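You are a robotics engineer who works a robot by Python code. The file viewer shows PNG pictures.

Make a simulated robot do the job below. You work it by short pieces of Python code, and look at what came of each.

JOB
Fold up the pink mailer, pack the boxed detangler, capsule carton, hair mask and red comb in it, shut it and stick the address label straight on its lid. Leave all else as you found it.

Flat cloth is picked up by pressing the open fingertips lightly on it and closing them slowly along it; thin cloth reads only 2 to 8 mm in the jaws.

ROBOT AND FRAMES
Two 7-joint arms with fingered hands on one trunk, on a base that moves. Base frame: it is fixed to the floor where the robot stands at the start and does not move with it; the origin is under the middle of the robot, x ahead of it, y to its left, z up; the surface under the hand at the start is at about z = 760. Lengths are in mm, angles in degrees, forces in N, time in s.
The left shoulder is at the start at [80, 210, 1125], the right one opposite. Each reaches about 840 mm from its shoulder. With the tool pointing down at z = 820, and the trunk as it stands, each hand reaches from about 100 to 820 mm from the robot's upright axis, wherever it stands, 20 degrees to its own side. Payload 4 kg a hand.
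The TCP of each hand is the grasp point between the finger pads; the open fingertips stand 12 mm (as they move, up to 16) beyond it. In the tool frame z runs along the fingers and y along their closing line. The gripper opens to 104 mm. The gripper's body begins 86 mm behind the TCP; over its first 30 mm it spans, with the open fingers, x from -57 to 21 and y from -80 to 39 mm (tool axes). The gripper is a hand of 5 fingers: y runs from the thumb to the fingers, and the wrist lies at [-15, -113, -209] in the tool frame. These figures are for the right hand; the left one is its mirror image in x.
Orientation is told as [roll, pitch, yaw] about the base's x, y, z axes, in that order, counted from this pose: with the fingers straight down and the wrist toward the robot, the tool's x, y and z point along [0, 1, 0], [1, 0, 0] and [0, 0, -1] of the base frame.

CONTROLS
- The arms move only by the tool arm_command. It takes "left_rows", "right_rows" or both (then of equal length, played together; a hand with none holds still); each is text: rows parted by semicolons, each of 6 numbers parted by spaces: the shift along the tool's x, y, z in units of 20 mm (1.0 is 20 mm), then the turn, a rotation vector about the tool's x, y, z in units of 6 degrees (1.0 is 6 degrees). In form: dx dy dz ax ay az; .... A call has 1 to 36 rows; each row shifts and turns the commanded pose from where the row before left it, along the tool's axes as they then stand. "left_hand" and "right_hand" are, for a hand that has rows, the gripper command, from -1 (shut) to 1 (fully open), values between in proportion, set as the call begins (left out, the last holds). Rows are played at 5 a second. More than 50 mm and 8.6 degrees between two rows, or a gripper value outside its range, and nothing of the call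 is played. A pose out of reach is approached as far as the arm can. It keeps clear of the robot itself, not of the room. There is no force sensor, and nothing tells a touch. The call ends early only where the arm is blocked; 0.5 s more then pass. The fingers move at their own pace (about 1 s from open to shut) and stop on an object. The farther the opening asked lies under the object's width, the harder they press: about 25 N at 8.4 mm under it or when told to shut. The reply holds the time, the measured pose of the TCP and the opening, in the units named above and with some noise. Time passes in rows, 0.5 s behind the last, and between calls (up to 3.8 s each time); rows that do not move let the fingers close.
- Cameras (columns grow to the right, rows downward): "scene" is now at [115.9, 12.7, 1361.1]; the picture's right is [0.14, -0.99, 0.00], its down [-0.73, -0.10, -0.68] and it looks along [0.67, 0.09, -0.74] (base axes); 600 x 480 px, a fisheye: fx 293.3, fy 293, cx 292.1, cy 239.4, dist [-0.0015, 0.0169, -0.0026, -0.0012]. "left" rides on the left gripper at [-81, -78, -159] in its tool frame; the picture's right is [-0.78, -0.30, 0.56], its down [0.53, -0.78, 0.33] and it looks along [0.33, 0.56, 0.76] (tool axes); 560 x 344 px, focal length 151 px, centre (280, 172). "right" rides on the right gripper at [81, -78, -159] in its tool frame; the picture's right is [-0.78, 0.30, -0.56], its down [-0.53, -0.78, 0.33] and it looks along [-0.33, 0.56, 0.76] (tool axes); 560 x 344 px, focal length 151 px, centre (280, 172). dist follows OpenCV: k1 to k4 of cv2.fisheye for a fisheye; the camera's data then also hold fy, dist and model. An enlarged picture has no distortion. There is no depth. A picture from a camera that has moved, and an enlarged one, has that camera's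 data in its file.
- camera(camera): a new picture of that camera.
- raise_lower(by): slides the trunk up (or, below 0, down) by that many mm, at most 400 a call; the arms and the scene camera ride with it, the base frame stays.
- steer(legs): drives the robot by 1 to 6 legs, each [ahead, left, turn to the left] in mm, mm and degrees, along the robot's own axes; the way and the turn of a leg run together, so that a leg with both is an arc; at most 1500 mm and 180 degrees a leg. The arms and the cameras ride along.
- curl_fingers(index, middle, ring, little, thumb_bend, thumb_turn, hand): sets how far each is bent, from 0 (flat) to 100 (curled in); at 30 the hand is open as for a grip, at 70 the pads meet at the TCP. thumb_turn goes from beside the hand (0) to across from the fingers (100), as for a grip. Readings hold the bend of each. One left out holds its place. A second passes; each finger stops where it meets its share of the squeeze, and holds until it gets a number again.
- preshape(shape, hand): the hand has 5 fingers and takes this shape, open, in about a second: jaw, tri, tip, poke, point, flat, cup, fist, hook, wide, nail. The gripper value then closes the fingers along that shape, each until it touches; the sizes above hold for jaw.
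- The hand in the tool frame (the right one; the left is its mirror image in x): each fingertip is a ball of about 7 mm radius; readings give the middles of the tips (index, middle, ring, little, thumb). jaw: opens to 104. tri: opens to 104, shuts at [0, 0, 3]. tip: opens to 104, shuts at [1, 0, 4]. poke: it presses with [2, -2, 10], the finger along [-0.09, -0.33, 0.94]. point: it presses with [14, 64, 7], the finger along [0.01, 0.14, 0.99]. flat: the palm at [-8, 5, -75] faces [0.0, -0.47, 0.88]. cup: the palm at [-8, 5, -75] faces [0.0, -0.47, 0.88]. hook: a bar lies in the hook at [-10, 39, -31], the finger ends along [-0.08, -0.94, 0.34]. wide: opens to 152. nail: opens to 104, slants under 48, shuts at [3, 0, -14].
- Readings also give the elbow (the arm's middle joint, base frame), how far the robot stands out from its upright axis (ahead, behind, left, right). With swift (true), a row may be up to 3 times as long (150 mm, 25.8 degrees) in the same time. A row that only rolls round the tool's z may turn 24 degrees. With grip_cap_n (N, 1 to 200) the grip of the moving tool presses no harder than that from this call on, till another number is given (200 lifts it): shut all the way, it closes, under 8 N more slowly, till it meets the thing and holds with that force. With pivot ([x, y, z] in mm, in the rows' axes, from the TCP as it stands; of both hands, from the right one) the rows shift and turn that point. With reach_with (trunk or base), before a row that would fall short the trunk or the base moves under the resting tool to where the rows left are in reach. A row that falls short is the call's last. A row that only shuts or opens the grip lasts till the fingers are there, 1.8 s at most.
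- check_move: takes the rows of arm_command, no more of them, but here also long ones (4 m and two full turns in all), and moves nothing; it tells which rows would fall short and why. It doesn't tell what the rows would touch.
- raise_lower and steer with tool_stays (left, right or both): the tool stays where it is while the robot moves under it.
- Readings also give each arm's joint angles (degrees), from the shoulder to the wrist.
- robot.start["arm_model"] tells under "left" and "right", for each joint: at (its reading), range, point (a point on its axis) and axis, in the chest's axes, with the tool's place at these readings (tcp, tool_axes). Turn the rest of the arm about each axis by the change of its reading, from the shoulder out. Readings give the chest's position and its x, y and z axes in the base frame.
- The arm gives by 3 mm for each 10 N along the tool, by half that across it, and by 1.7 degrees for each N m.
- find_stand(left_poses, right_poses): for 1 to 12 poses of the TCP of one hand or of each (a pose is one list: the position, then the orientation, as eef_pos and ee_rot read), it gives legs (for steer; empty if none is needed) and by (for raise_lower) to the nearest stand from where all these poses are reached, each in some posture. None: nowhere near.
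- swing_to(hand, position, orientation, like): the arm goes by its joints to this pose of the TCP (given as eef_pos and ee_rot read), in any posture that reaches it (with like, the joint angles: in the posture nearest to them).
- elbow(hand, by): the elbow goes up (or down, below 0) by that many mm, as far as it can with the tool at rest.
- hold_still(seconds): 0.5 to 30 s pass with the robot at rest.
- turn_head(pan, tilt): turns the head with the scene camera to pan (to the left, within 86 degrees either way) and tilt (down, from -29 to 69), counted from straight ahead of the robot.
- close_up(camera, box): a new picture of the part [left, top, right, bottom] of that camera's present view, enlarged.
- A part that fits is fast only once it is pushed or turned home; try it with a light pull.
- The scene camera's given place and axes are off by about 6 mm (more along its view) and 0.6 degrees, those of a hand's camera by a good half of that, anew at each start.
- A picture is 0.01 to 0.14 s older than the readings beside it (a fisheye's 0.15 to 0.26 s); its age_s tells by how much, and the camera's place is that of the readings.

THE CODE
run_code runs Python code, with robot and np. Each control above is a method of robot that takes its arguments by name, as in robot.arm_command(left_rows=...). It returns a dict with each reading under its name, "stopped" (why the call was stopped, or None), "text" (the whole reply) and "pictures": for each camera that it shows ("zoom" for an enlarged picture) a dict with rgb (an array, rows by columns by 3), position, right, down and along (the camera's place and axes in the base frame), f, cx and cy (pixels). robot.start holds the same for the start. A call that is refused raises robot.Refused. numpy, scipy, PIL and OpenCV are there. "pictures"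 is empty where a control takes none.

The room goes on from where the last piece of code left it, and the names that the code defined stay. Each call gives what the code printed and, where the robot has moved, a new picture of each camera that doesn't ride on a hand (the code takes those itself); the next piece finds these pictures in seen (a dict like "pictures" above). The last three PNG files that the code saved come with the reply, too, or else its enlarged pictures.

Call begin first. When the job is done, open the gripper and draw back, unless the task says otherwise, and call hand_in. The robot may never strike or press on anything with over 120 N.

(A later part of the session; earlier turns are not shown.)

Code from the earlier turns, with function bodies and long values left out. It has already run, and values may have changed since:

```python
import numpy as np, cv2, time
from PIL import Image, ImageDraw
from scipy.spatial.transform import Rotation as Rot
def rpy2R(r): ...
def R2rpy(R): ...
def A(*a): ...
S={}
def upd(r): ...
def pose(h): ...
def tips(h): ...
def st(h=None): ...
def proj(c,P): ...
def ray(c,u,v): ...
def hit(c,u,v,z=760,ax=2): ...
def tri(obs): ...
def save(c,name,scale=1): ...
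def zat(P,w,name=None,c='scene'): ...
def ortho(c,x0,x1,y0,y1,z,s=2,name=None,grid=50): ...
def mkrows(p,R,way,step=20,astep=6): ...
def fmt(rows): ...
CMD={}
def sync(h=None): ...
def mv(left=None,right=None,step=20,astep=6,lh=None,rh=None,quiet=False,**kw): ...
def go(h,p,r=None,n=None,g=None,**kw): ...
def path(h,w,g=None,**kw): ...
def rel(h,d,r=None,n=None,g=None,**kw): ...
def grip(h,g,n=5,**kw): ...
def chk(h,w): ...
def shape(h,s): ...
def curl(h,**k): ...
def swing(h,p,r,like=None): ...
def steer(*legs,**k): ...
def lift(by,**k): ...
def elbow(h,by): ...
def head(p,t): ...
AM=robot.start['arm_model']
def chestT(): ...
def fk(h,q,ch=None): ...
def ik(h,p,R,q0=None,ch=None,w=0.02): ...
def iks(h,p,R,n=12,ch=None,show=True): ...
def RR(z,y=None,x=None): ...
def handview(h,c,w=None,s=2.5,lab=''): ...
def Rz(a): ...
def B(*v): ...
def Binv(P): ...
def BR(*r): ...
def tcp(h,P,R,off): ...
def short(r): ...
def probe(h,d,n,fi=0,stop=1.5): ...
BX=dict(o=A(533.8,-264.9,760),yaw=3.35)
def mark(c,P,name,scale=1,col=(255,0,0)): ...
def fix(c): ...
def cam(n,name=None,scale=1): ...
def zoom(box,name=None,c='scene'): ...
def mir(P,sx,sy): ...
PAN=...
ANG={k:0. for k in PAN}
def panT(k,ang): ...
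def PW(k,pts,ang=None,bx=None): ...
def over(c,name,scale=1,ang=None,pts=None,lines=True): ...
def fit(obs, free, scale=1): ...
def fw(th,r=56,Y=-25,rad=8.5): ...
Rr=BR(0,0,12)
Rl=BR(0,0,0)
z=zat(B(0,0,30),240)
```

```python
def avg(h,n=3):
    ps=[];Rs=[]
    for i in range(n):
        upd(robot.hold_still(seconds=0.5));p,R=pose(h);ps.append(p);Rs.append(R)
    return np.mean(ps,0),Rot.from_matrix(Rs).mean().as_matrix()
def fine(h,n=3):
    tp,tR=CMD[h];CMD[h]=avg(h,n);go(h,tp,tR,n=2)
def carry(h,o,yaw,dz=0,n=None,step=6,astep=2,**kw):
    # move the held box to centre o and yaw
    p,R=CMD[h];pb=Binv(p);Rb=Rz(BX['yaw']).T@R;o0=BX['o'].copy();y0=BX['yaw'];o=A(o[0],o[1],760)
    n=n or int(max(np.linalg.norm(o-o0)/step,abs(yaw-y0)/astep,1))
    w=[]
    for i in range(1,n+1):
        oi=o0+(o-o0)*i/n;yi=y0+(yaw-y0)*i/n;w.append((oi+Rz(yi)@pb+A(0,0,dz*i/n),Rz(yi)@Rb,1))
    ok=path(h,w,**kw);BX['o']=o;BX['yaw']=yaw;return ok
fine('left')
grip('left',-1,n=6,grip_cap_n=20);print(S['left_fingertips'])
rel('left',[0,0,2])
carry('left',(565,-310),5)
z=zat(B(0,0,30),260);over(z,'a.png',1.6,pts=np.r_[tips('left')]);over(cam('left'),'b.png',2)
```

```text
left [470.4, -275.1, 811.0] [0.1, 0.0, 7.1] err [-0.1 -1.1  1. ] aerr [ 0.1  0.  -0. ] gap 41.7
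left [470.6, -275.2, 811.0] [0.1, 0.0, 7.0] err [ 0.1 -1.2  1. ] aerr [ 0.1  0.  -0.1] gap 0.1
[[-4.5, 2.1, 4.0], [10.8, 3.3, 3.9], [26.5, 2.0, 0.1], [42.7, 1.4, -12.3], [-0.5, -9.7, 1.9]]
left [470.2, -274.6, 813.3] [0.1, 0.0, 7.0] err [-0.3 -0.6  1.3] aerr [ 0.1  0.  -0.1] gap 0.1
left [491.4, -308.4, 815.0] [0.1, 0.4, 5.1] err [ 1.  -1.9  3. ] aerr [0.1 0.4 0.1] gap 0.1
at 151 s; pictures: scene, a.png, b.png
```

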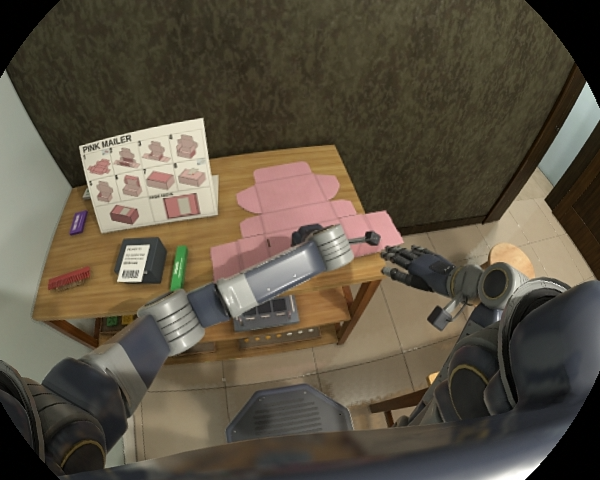

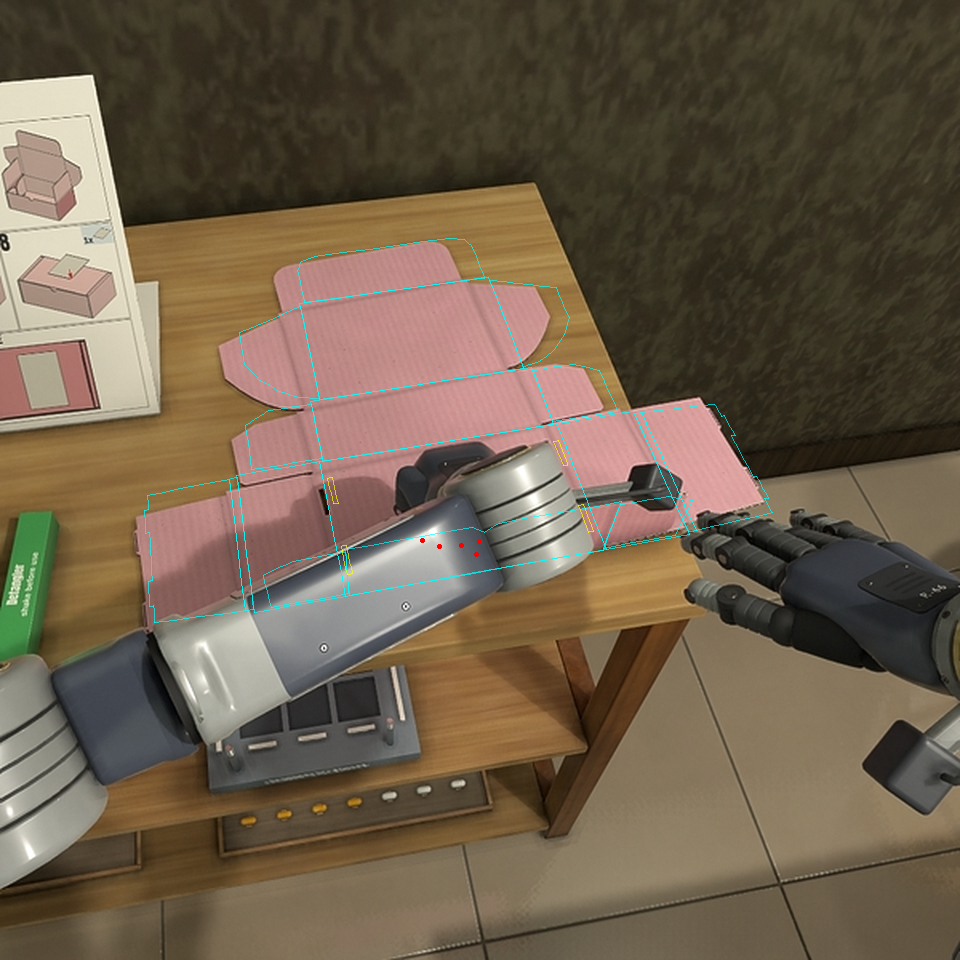

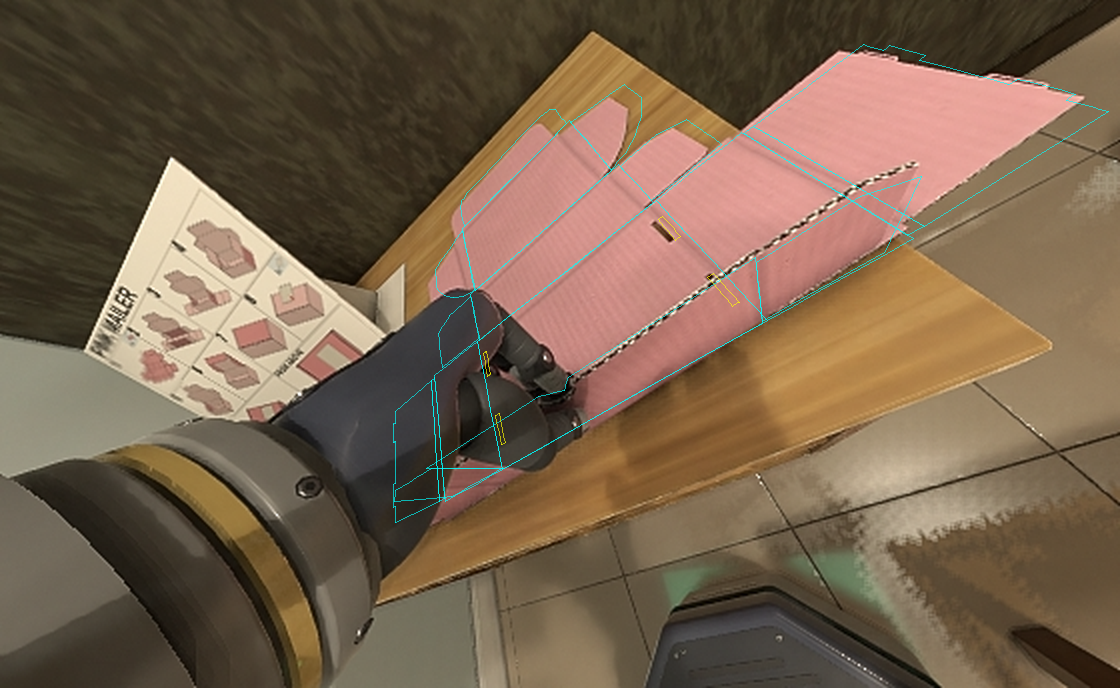

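```python
carry('left',(572,-322),-15)
z=zat(B(0,0,30),260);over(z,'a.png',1.6)
```

```text
left [503.1, -294.9, 812.1] [-0.5, 0.1, -15.0] err [-0.  -1.7  0.1] aerr [-0.5  0.2  0. ] gap 0.1
at 153 s; pictures: scene, a.png
```

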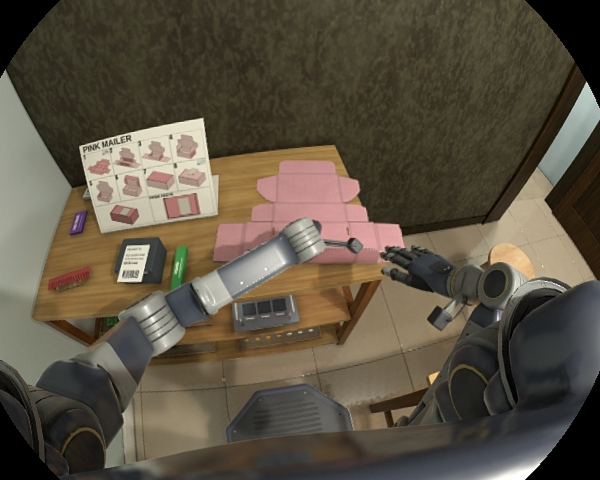

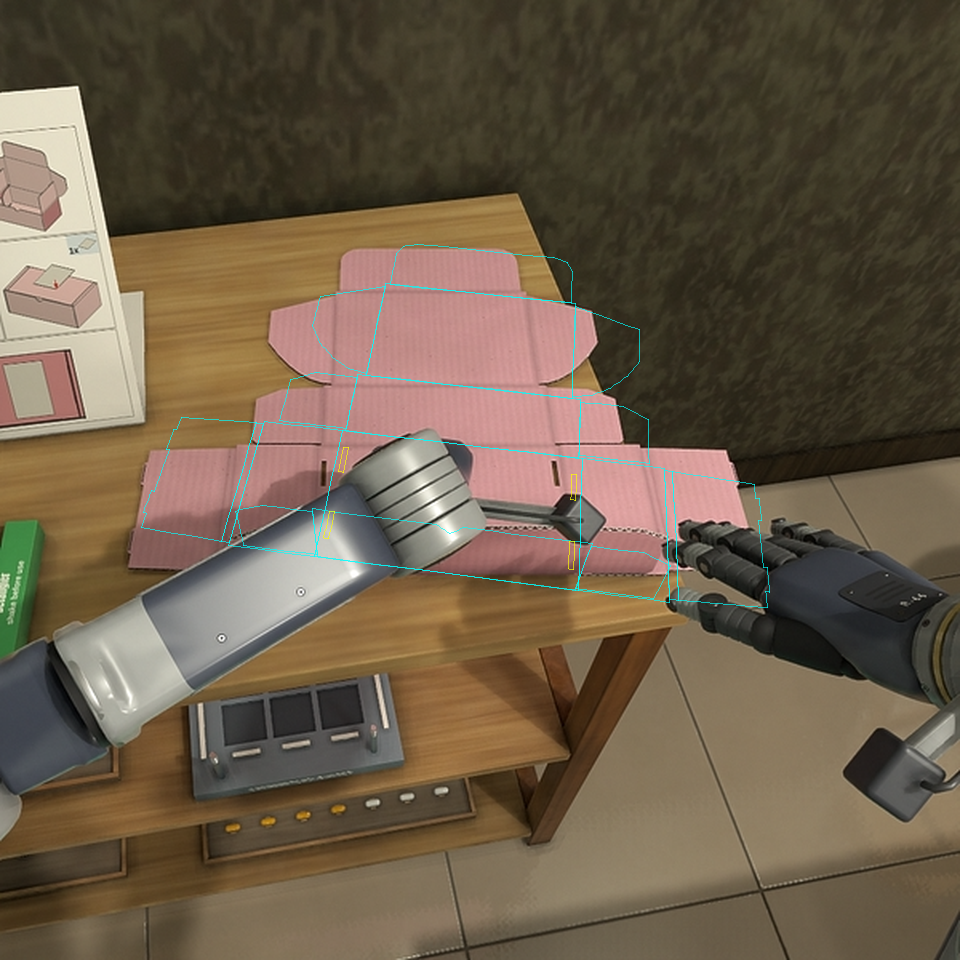

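```python
fit([(z,'base',(52.5,109.5),(324,460)),(z,'base',(23,109.5),(323,486)),(z,'base',(52.5,-109.5),(554,460)),(z,'base',(23,-109.5),(556,486)),(z,'iL',(66,277),(150,450)),(z,'iL',(-66,277),(130,568)),(z,'iR',(66,-277),(727,450)),(z,'wR',(257,-173),(591,311)),(z,'wL',(257,173),(272,310))],['x','y','yaw'],1.6)
print(S['left_fingertips'])
carry('left',(572,-312),-22,grip_cap_n=30)
z=zat(B(0,0,30),260);over(z,'a.png',1.6);print(S['left_fingertips'])
```

```text
{'x': 573.1, 'y': -310.8, 'yaw': -6.4} res [0.7 0.4 0.9 0.9 1.1 0.7 1.7 0.3 1.3]
[[-5.8, 0.9, 3.6], [9.7, 1.6, 1.4], [27.2, -1.0, 0.1], [42.7, 1.4, -12.3], [-1.3, -11.2, 2.7]]
left [509.4, -278.8, 812.3] [-0.2, 0.1, -30.5] err [ 0.1 -2.6  0.3] aerr [-0.1  0.2  0.1] gap 0.1
[[-5.5, 5.5, 4.8], [8.7, 2.0, 1.7], [27.2, -1.9, -1.9], [42.7, 1.4, -12.3], [-2.1, -8.3, 1.8]]
at 155 s; pictures: scene, a.png
```

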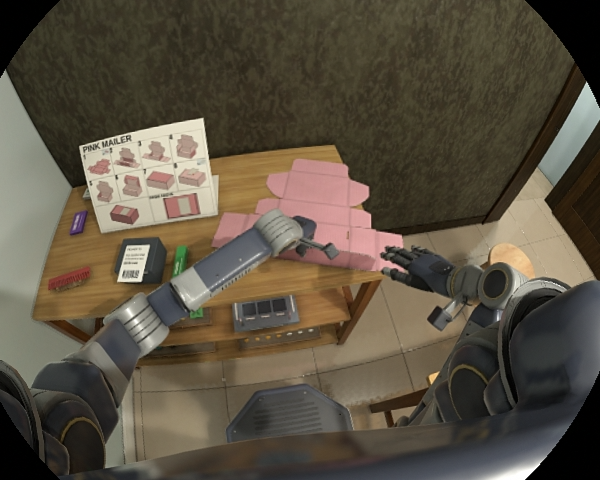

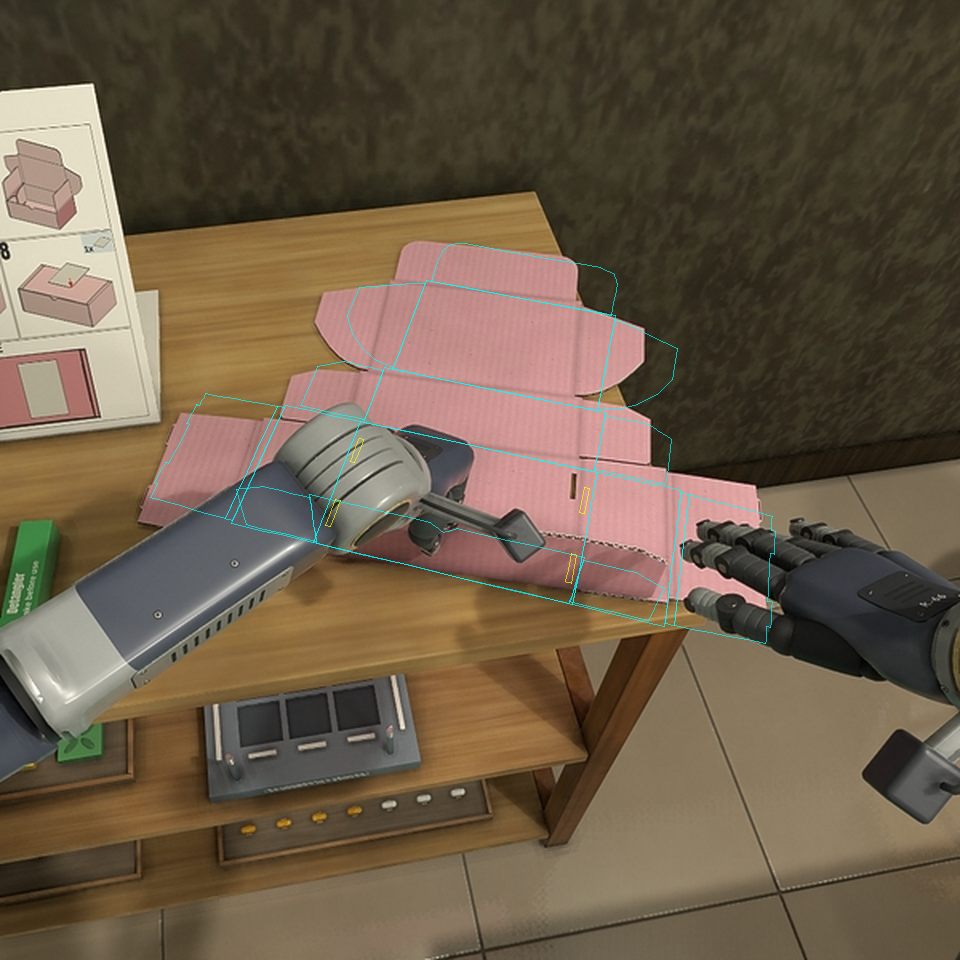

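```python
fit([(z,'base',(52.5,-109.5),(574,474)),(z,'base',(23,-109.5),(573,499)),(z,'iL',(66,277),(180,413)),(z,'iL',(-66,277),(139,522)),(z,'iR',(66,-277),(755,485)),(z,'wR',(257,-173),(644,329)),(z,'wL',(257,173),(322,293))],['x','y','yaw'],1.6)
grip('left',-0.3,n=4)
go('left',B(-74,10,50),BR(0,0,0),astep=4)
z=zat(B(0,0,30),260);over(z,'a.png',1.6);over(cam('left'),'b.png',2)
```

```text
{'x': 576.1, 'y': -305.2, 'yaw': -15.6} res [0.4 0.7 1.  1.  0.2 1.1 1.7]
left [509.5, -278.8, 812.3] [-0.1, 0.0, -30.8] err [ 0.2 -2.6  0.3] aerr [-0.1  0.1 -0.2] gap 35.4
left [507.8, -276.6, 811.5] [-0.3, -0.2, -15.4] err [ 0.2 -0.9  1.5] aerr [-0.3 -0.1  0.2] gap 35.4
at 158 s; pictures: scene, a.png, b.png
```

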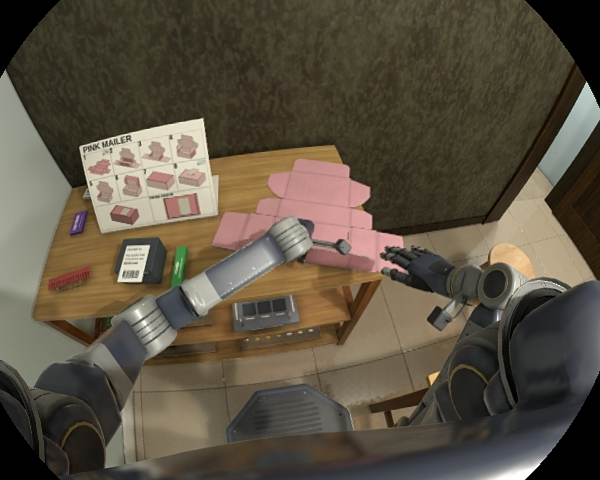

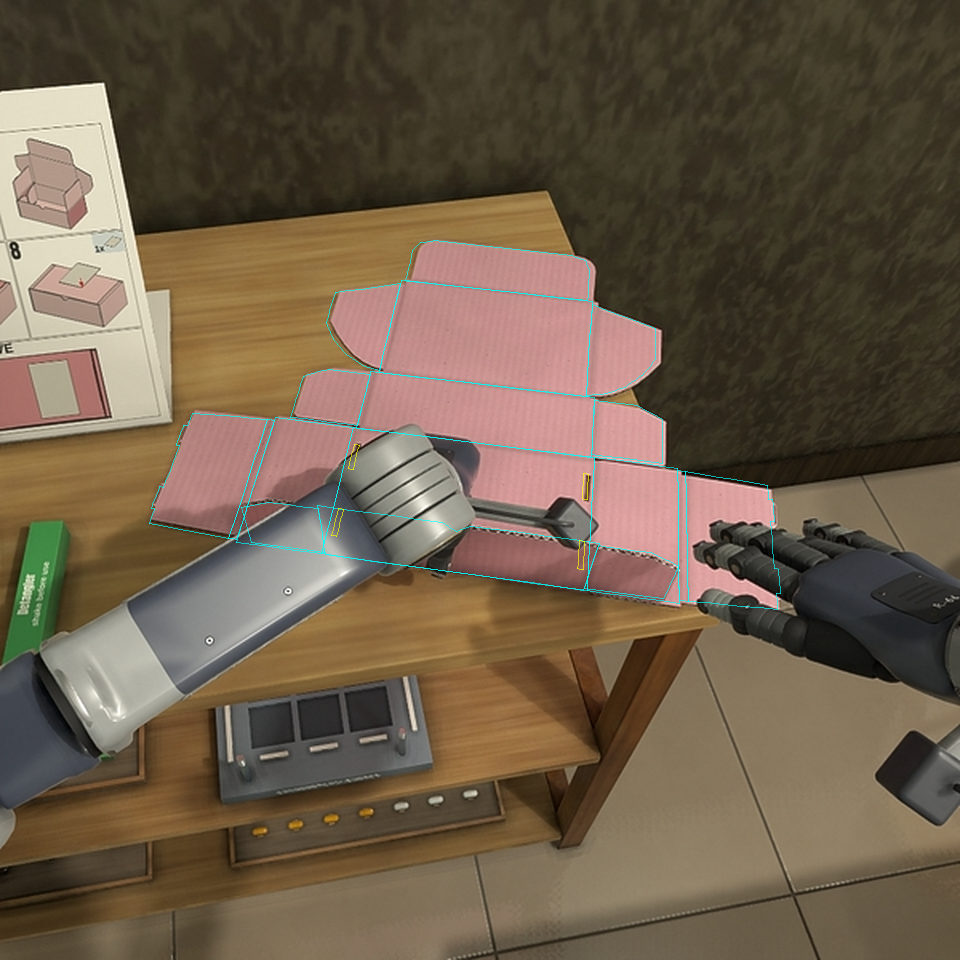

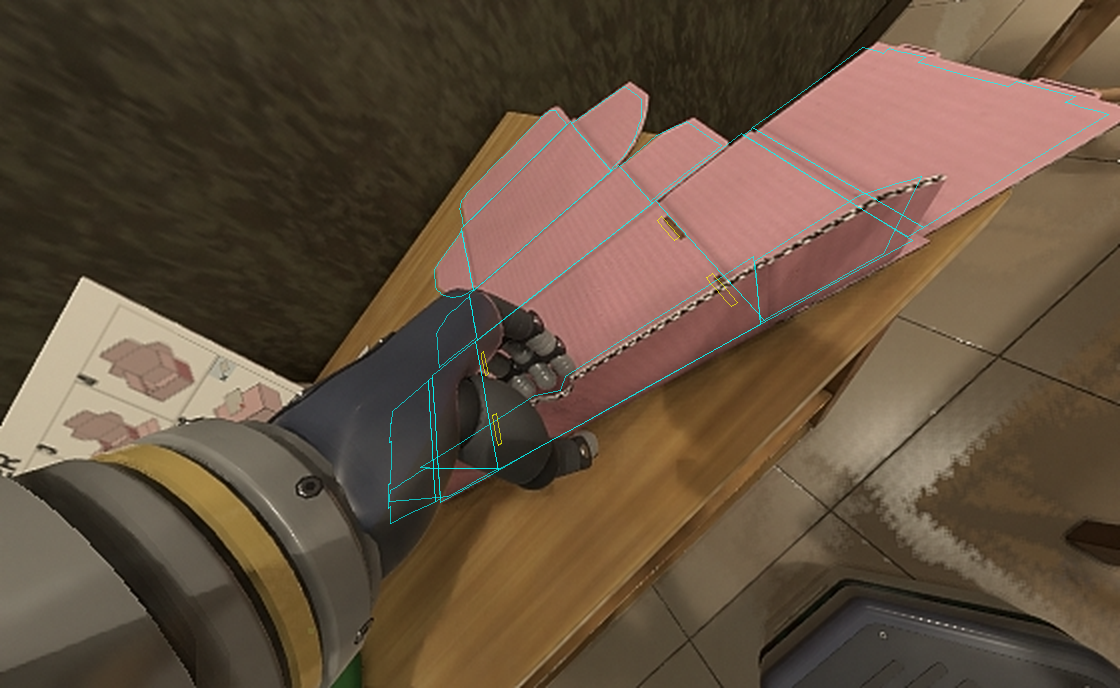

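```python
grip('left',-1,n=5,grip_cap_n=30)
rel('left',[0,0,1.5],n=1)
carry('left',(570,-325),-36)
z=zat(B(0,0,30),260);over(z,'a.png',1.6);print(S['left_fingertips'])
```

```text
left [508.2, -276.4, 811.6] [-0.2, -0.1, -15.6] err [ 0.6 -0.7  1.6] aerr [-0.2 -0.  -0. ] gap 0.1
left [508.2, -276.7, 812.1] [-0.3, -0.1, -15.6] err [ 0.6 -1.   0.6] aerr [-0.3 -0.  -0. ] gap 0.1
left [515.8, -273.5, 812.2] [0.0, 0.0, -35.8] err [-0.2 -0.1  0.7] aerr [0.  0.  0.2] gap 0.1
[[-5.4, 6.2, 4.1], [9.6, 3.3, 3.5], [27.3, -0.9, -1.8], [41.7, 2.1, -12.6], [-3.0, -6.3, 2.2]]
at 164 s; pictures: scene, a.png
```

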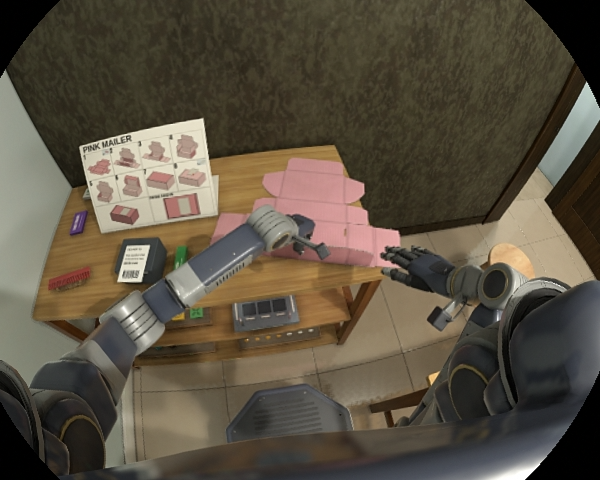

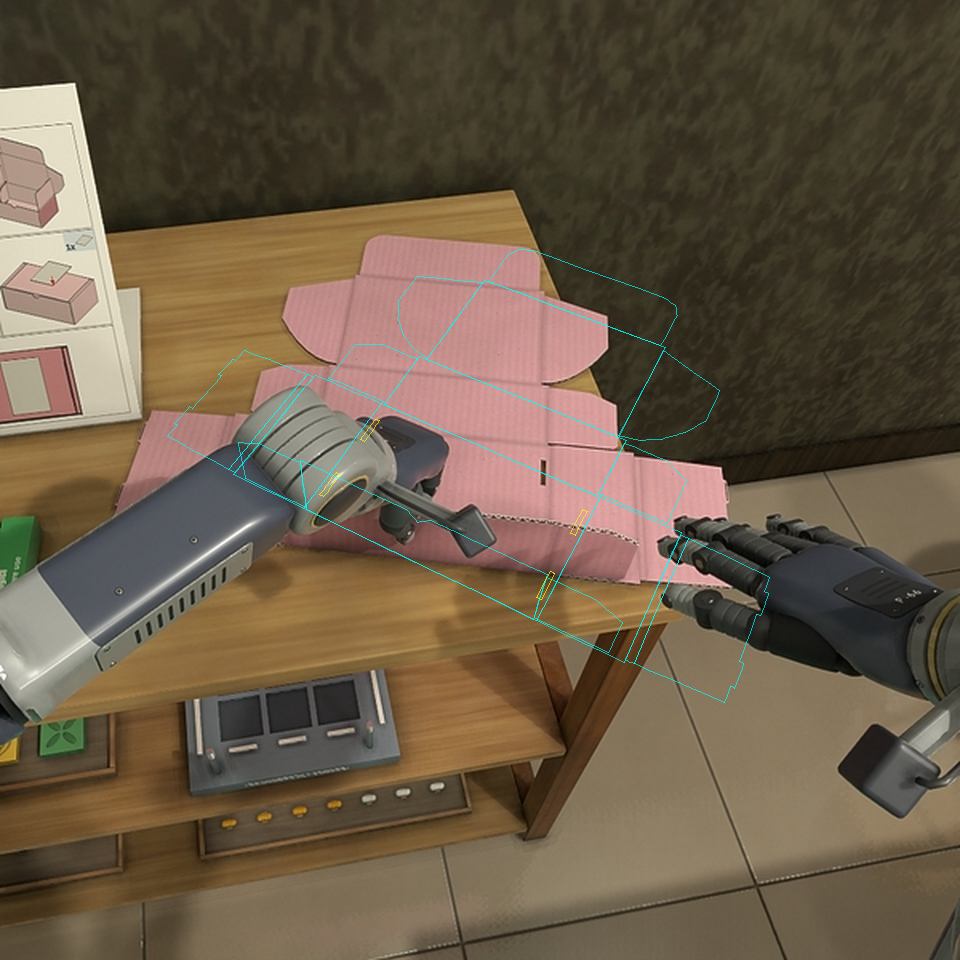

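```python
fit([(z,'base',(52.5,-109.5),(543,460)),(z,'base',(23,-109.5),(543,485)),(z,'iL',(66,277),(152,411)),(z,'iR',(66,-277),(723,466)),(z,'wR',(257,-173),(607,316)),(z,'wL',(257,173),(290,288))],['x','y','yaw'],1.6)
grip('left',-0.2,n=4)
go('left',B(-74,10,52),BR(0,0,0),astep=5)
rel('left',[0,0,60])
go('left',B(-74,85,112),BR(0,0,0))
shape('right','poke')
Rr=BR(0,0,65)
w=[(B(-60,-150,170),Rr),(B(-30,-80,110),Rr),(B(-30,-80,40),Rr)]
chk('right',w)
path('right',w,step=25,astep=7)
z=zat(B(0,0,30),260);over(z,'a.png',1.6,pts=np.r_[tips('left'),tips('right')]);print(S['right_fingertips'])
```

```text
{'x': 584.6, 'y': -300.9, 'yaw': -13.6} res [0.7 0.3 1.1 1.8 0.8 0.9]
left [516.4, -273.0, 813.1] [0.0, 0.1, -35.8] err [0.4 0.4 1.6] aerr [0.1 0.1 0.2] gap 40.0
left [515.0, -274.9, 814.6] [-0.2, 0.0, -13.4] err [ 0.  -1.1  2.6] aerr [-0.2  0.   0.2] gap 40.0
left [514.4, -274.0, 874.3] [-0.2, 0.0, -13.5] err [-0.6 -0.2  2.3] aerr [-0.2  0.   0.1] gap 39.6
left [532.6, -201.8, 873.8] [-0.3, 0.0, -13.5] err [-0.  -0.9  1.8] aerr [-0.3  0.1  0.1] gap 39.6
every row is in reach
right fingertips at the last pose, as now bent (base frame): [[537.0, -367.0, 797.0], [541.0, -379.0, 843.0], [552.0, -392.0, 854.0], [561.0, -401.0, 858.0], [529.0, -363.0, 840.0]]
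right [537.1, -371.8, 802.9] [0.0, -0.1, 51.2] err [ 0.5 -0.2  2.9] aerr [ 0.1 -0.1 -0.2] gap 0.2
[[2.0, 0.4, 2.7], [-8.3, -4.0, -46.7], [-24.4, -7.2, -54.5], [-37.4, -7.4, -61.4], [6.9, -3.2, -40.8]]
at 175 s; pictures: scene, a.png
```

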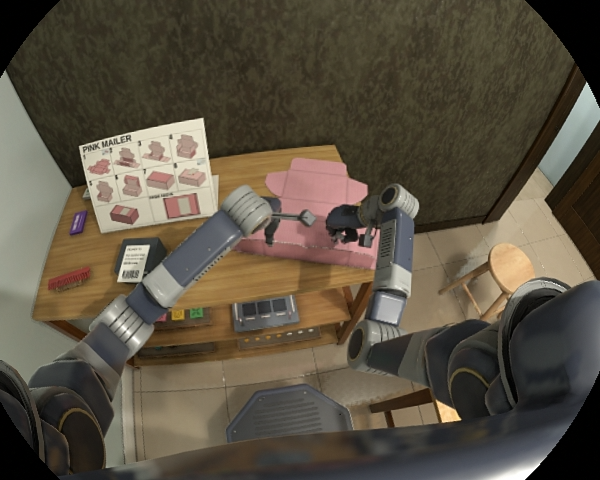

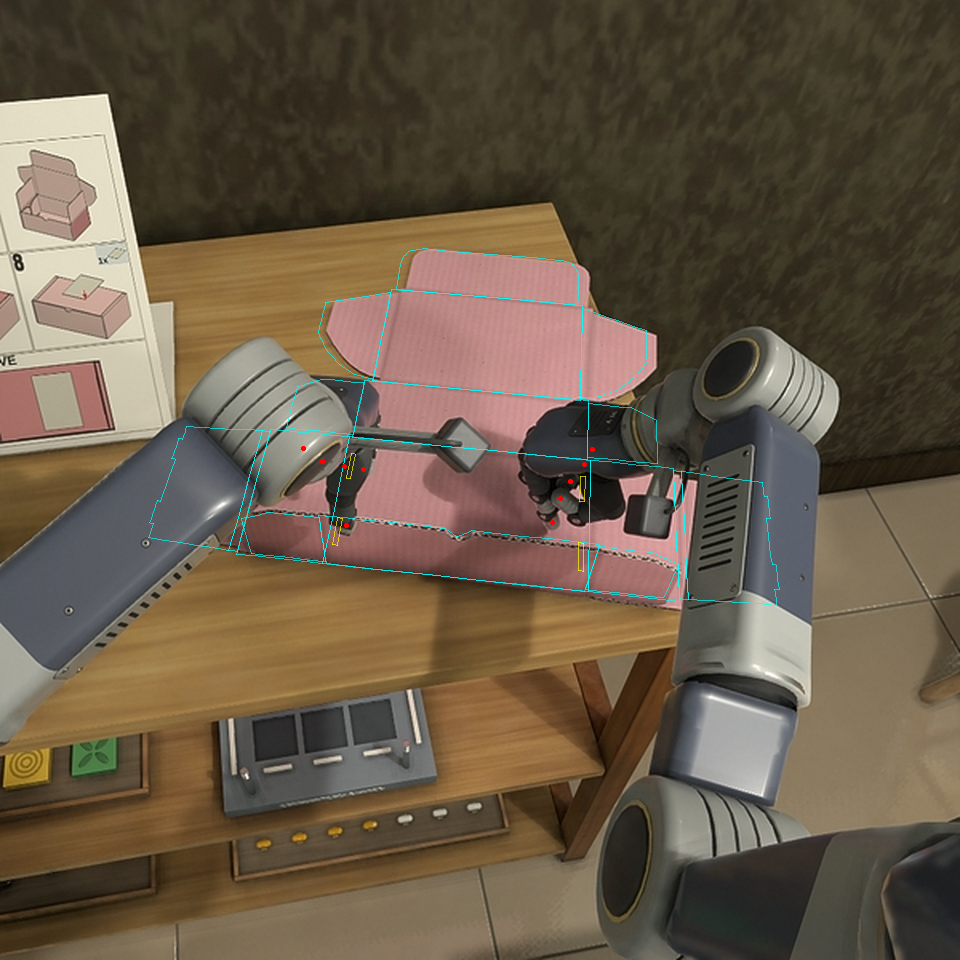

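```python
BX['yaw']=-14.8
fine('right')
go('right',B(-30,-80,10),None,step=8)
go('left',B(-72,85,28),BR(0,0,0))
piv=tips('right')[0];piv[2]=760;print(piv,tips('right')[0])
p,R=CMD['left'];w=[]
for a in np.arange(1,19.1,1): 
    q=piv+Rz(-a)@(p-piv);w.append((q,Rz(-a)@R,1))
path('left',w)
BX['o']=piv+Rz(-13)@(BX['o']-piv);BX['yaw']-=13
z=zat(B(0,0,30),260);over(z,'a.png',1.6,pts=np.r_[tips('left'),tips('right')])
```

```text
right [537.1, -373.7, 799.9] [0.0, 0.0, 51.8] err [ 0.5 -2.1 -0.1] aerr [-0.  -0.   0.4] gap 0.2
right [536.5, -369.8, 774.7] [-0.1, -0.4, 51.6] err [1.4 0.8 4.7] aerr [ 0.3 -0.3  0.2] gap 0.2
left [536.2, -202.3, 788.8] [-0.1, 0.2, -14.4] err [-0.5 -2.   0.8] aerr [-0.   0.2  0.4] gap 40.0
[ 533.06940947 -369.14273489  760.        ] [ 533.06940947 -369.14273489  771.08769898]
left [592.5, -211.0, 789.5] [0.0, 0.1, -33.6] err [ 1.1 -0.3  1.5] aerr [0.1 0.1 0.2] gap 39.9
at 184 s; pictures: scene, a.png
```

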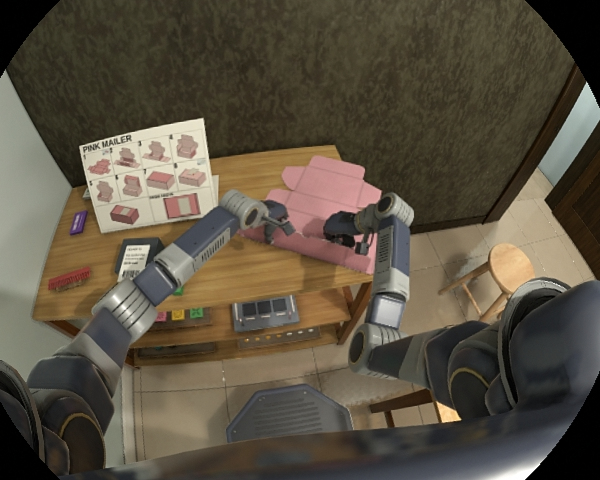

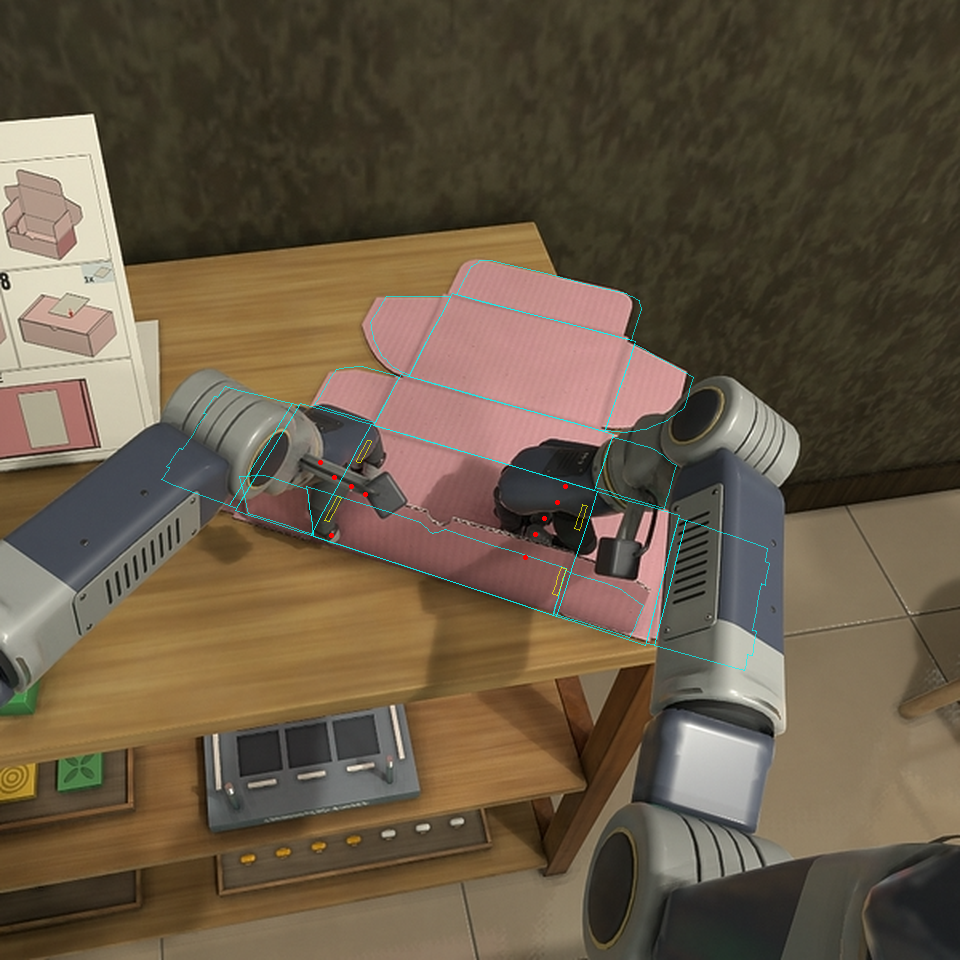

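```python
go('left',B(-75,85,30),BR(0,0,0),n=4)
mv(left=[(B(-75,85,125),None),(B(-100,150,190),BR(0,0,-20))],right=[(B(-30,-80,125),None),(A(430,-520,930),rpy2R([0,0,20]))],step=25)
z=zat(B(40,0,30),280);over(z,'a.png',1.6)
lib5=r'''
from matplotlib.path import Path as MPath
'''
lib5=r'''
KN=A([8,28,-80],[-11,33,-78],[-27,28,-80],[-42,20,-84],[2,-28,-98])
FL=[(47,27,15),(48,29,15),(46,27,15),(40,24,14),(50,35,19)]
def chain(k,t,L,out):
    d=t-k;D=np.linalg.norm(d);u=d/D;n=out-u*(out@u);n/=np.linalg.norm(n)+1e-9
    bs=np.radians(np.arange(0,115,3.));best=None
    for b in bs:
        v=np.cumsum([[l*np.cos(a),l*np.sin(a)] for l,a in zip(L,(0,-b,-1.8*b))],0);e=abs(np.linalg.norm(v[-1])-D)
        if best is None or e<best[0]: best=(e,v)
    v=best[1];a=-np.arctan2(v[-1,1],v[-1,0]);c,s=np.cos(a),np.sin(a);v=v@A([c,s],[-s,c]);v*=D/v[-1,0]
    return np.r_[[k],k+np.outer(v[:,0],u)+np.outer(v[:,1],n)]
def hand_spheres(h,T=None):
    T=A(S[h+'_fingertips'] if T is None else T).copy();m=A(-1,1,1) if h=='left' else A(1,1,1);T=T*m;P=[];lab=[]
    def seg(a,b,r0,r1,l,n=4):
        for s in np.linspace(0,1,n): P.append(np.r_[a+(b-a)*s,r0+(r1-r0)*s]);lab.append(l)
    for i,nm in enumerate(['idx','mid','ring','lit','thumb']):
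        d=T[i]-KN[i];out=A(0,d[2],-d[1]) if i<4 else A(d[0]*.5+(20 if T[i][0]>25 else 0),-d[2],d[1])
        C=chain(KN[i],T[i],FL[i],out)
        rr=[(9.5,9),(8.5,8),(7.5,7)] if i<4 else [(15,12),(10,9.5),(8.5,8)]
        for j in range(3): seg(C[j],C[j+1],*rr[j],nm+str(j),5 if j==0 else 4)
        lab[-1]=nm+'T'
    for x,e in ((4,0),(-17,0),(-38,8)): seg(A(x*.7-4,-48,-120),A(x,20-e,-84-e*.5),20,15,'palm',6)
    seg(A(-15,-68,-145),A(-15,-113,-209),36,52,'wrist',4)
    seg(A(20,-95,-180),A(81,-86,-170),12,12,'cam',4);seg(A(84,-84,-167),A(84,-84,-167),24,24,'cam',1)
    P=np.array(P);P[:,:3]*=m;return P,np.array(lab)
def hw(HS,p,R): return HS[0][:,:3]@R.T+p,HS[0][:,3],HS[1]
def pdist(P,k,ang=None):
    ang={**ANG,**(ang or {})};R,t=panT(k,ang);Q=(Binv(P)-A(0,0,1.5)-t)@R;V=A(PAN[k][3]);W=np.roll(V,-1,0)
    q=Q[:,None,:2];e=W-V;s=np.clip(((q-V)*e).sum(-1)/(e*e).sum(-1),0,1);d=np.linalg.norm(q-V-s[...,None]*e,axis=-1).min(1)
    ins=(((V[:,1]>q[...,1])!=(W[:,1]>q[...,1]))&(q[...,0]<e[:,0]*(q[...,1]-V[:,1])/(e[:,1]+1e-12)+V[:,0])).sum(1)%2==1
    return np.hypot(np.where(ins,0,d),Q[:,2])-1
# room: boxes (centre, half sizes, yaw)
ROOM={'table':(A(713,65,745),A(287,552,15),3.4),'table2':(A(-200,-1000,740),A(375,455,20),3.4),
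 'card':(A(795,185,910),A(100,220,150),3.0),'disp':(A(545,195,800),A(62,65,40),0),'det':(A(515,70,772),A(78,16,12),0)}
def bdist(P,b):
    q=np.abs((P-b[0])@Rz(b[2]))-b[1];return np.linalg.norm(np.maximum(q,0),axis=1)+np.minimum(q.max(1),0)
def clear(HS,p,R,ang=None,lim=8,others=None,skip=()):
    P,r,l=hw(HS,p,R);o=[]
    D={k:pdist(P,k,ang)-r for k in PAN if k not in skip};D.update({k:bdist(P,b)-r for k,b in ROOM.items() if k not in skip})
    if others is not None: D['hand']=(np.linalg.norm(P[:,None]-others[0][None],axis=-1)-others[1][None]).min(1)-r
    for k,d in D.items():
        seen_=set()
        for i in np.argsort(d):
            if d[i]>lim: break
            g=l[i].rstrip('012T')
            if g not in seen_: seen_.add(g);o.append('%s-%s %.0f'%(k,l[i],d[i]))
    return o
def cur(h): return hw(hand_spheres(h),*CMD[h])
def showhand(c,h,name,scale=1.6):
    P,r,l=hw(hand_spheres(h),*pose(h));I=Image.fromarray(c['rgb']).resize((int(600*scale),)*2);d=ImageDraw.Draw(I)
    for (u,v),rr,pp in zip(proj(c,P)*scale,r,P):
        q=rr*c['f']*scale/((pp-c['position'])@c['along']);d.ellipse([u-q,v-q,u+q,v+q],outline=(255,255,0))
    I.save(name)
'''
open('lib5.py','w').write(lib5); exec(lib5)
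zz=zat(pose('right')[0]+A(-50,-20,90),200);showhand(zz,'right','b.png')
```

```text
left [572.6, -203.4, 792.8] [-0.2, 0.0, -28.0] err [0.7 0.7 2.8] aerr [-0.2  0.1 -0.2] gap 41.0
left [582.5, -132.0, 952.2] [0.0, -0.2, -47.7] err [2.4 2.9 2.2] aerr [-0.1 -0.1  0.1] gap 41.0
right [428.7, -517.5, 929.0] [0.0, -0.1, 20.1] err [-1.3  2.5 -1. ] aerr [ 0.  -0.1  0.1] gap 0.2
at 188 s; pictures: scene, a.png, b.png
```

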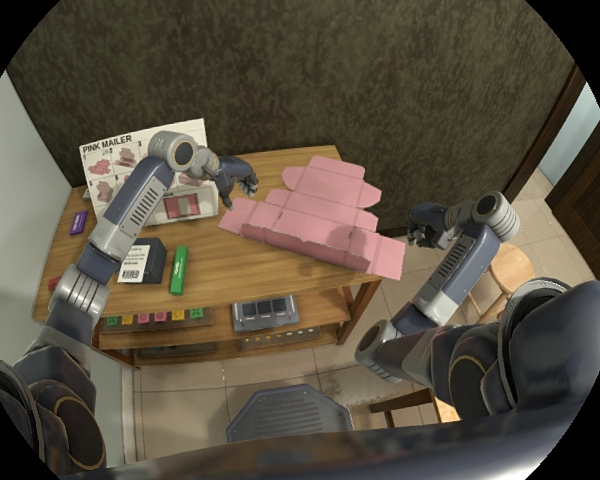

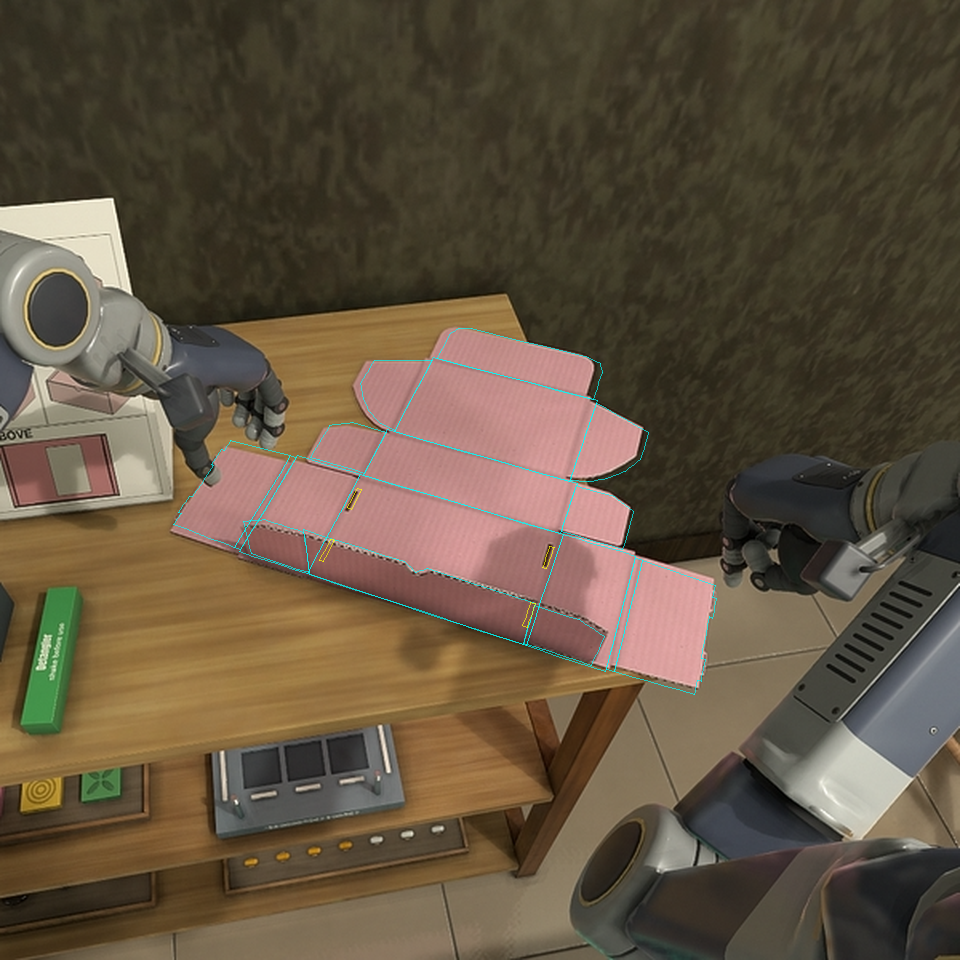

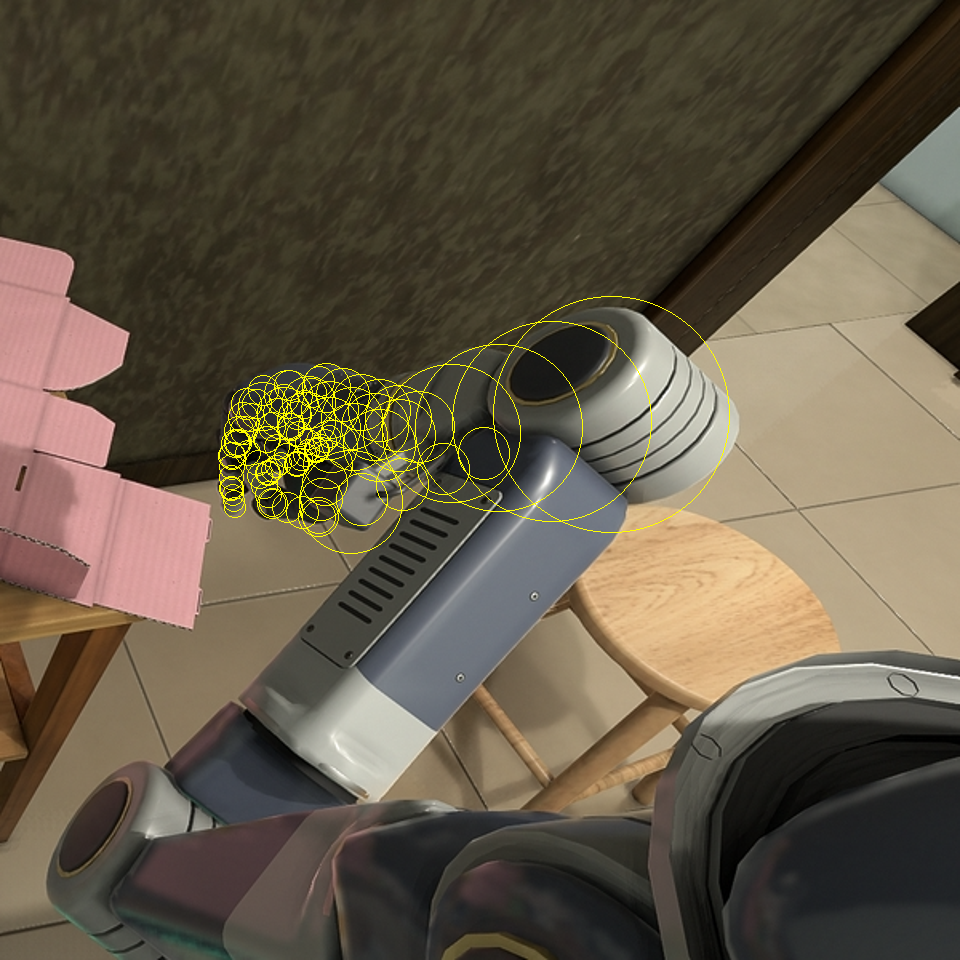

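```python
fit([(z,'base',(52.5,-109.5),(551,543)),(z,'base',(23,-109.5),(544,567)),(z,'base',(52.5,109.5),(358,490)),(z,'base',(23,109.5),(348,511)),(z,'iL',(-66,277),(171,532)),(z,'iR',(66,-277),(713,577)),(z,'iR',(-66,-277),(696,688)),(z,'wR',(257,-173),(644,429)),(z,'wL',(257,173),(366,362)),(z,'eFR',(-132,-180),(606,630))],['x','y','yaw','F'],1.6)
shape('right','point');curl('right',index=16);upd(robot.hold_still(seconds=1));print(S['right_fingertips'],S['right_bend'])
def orient(h,d,up,fd,xt=(1,0,0)):
    # tool-frame direction fd -> world d ; tool xt -> towards world up
    return RR(d,x=up)@RR(fd,x=xt).T
def dirv(az,el): return A(np.cos(np.radians(el))*np.cos(np.radians(az)),np.cos(np.radians(el))*np.sin(np.radians(az)),np.sin(np.radians(el)))
HS=hand_spheres('right');tip=A(S['right_fingertips'][0]);fd=tip-KN[0];fd/=np.linalg.norm(fd);print(fd)
def lidang(th,th0=0):
    f=np.clip((th-th0)/37,0,1);return dict(K=th,lid=26*f,T=6*f)
def rod(th,th0=0,az=None,Y=-78,s=323,ang=None):
    a=ang or lidang(th,th0)
    if az is None: az=np.interp(th,[0,60],[62,80])
    R=orient('right',dirv(BX['yaw']+az,-5),(0,0,1),fd)
    P=PW('T',[(s,Y,-9)],a)[0]
    return P-R@tip,R
def chest_at(x,y,hd,z): return A(x,y,z),Rz(hd)
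def simulate(h,poses,ch=None,q0=None,HS=None,angs=None,others=None,lim=6,skip=()):
    q=q0
    for i,(p,R) in enumerate(poses):
        if q is None:
            o=iks(h,p,R,8,ch,False)
            if not o: print(i,'no ik');continue
            q=o[0][1]
        q,e=ik(h,p,R,q,ch);rg=A(AM[h]['range']);P=fk(h,q,ch)[2]
        print(i,'e%.0f'%e,'mg%.0f'%np.minimum(q-rg[:,0],rg[:,1]-q).min(),q.round(0).astype(int).tolist(),'elb',P[3].round(0),'wr',P[5].round(0),clear(HS,p,R,angs[i] if angs else None,lim,others,skip) if HS else '')
ths=[0,10,25,40,60,80,100,126]
ch=chest_at(110,-190,10,1120)
simulate('right',[rod(t) for t in ths],ch,HS=HS,angs=[lidang(t) for t in ths])
print(rod(0)[0]+rod(0)[1]@tip)
```

```text
{'x': 598.4, 'y': -313.5, 'yaw': -26.1, 'F': 91.5} res [1.6 1.2 1.9 1.  1.5 1.7 1.2 2.3 1.4 1.6]
[18.0, 100.0, 100.0, 100.0, 100.0, 87.0] [[8.2, 75.3, -4.8], [-9.7, -6.7, -56.5], [-24.6, -9.2, -62.9], [-37.2, -8.9, -67.2], [18.5, 31.1, -25.6]]
[[8.0, 78.4, -8.1], [-9.7, -6.7, -56.5], [-24.6, -9.2, -62.9], [-37.2, -8.9, -67.2], [18.5, 31.1, -25.6]] [16.0, 100.0, 100.0, 100.0, 100.0, 87.0]
[0.         0.57399727 0.81885721]
0 e0 mg7 [50, 50, -62, 9, -23, 66, 143] elb [ 381. -542.  918.] wr [ 606. -654.  754.] ['lid-thumb1 -6', 'T-idx1 -2', 'T-thumbT 2', 'wR-thumb0 -14', 'wR-palm -12']
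1 e0 mg16 [65, 50, -70, 34, -30, 58, 156] elb [ 338. -580.  923.] wr [ 608. -664.  819.] ['lid-mid0 -1', 'T-idx1 -4', 'wR-palm -8', 'wR-mid1 -8', 'wR-ring1 -2']
2 e0 mg2 [81, 57, -83, 59, -30, 52, 170] elb [ 287. -627.  954.] wr [ 582. -664.  908.] ['T-idx1 -4', 'wR-lit0 -10', 'wR-palm -7', 'wR-ring0 -5', 'wR-mid0 6']
3 e0 mg2 [93, 70, -97, 79, -16, 46, 170] elb [ 238. -667. 1017.] wr [ 534. -651.  969.] ['T-idx1 -3', 'wR-lit0 5']
4 e0 mg2 [103, 76, -102, 93, -12, 48, 170] elb [ 189. -676. 1053.] wr [ 483. -638. 1002.] ['T-idx1 0']
5 e0 mg2 [105, 102, -127, 111, 32, 48, 131] elb [ 181. -674. 1192.] wr [ 407. -601. 1007.] ['T-idxT 1']
6 e1 mg2 [105, 107, -145, 123, 42, 54, 107] elb [ 187. -664. 1224.] wr [ 335. -565.  983.] ['T-idxT 1']
7 e61 mg2 [105, 94, -145, 120, 19, 44, 116] elb [ 185. -681. 1156.] wr [ 342. -541.  941.] ['T-idxT 1']
[ 854.1255798  -525.70421729  752.5       ]
at 192 s; pictures: scene
```

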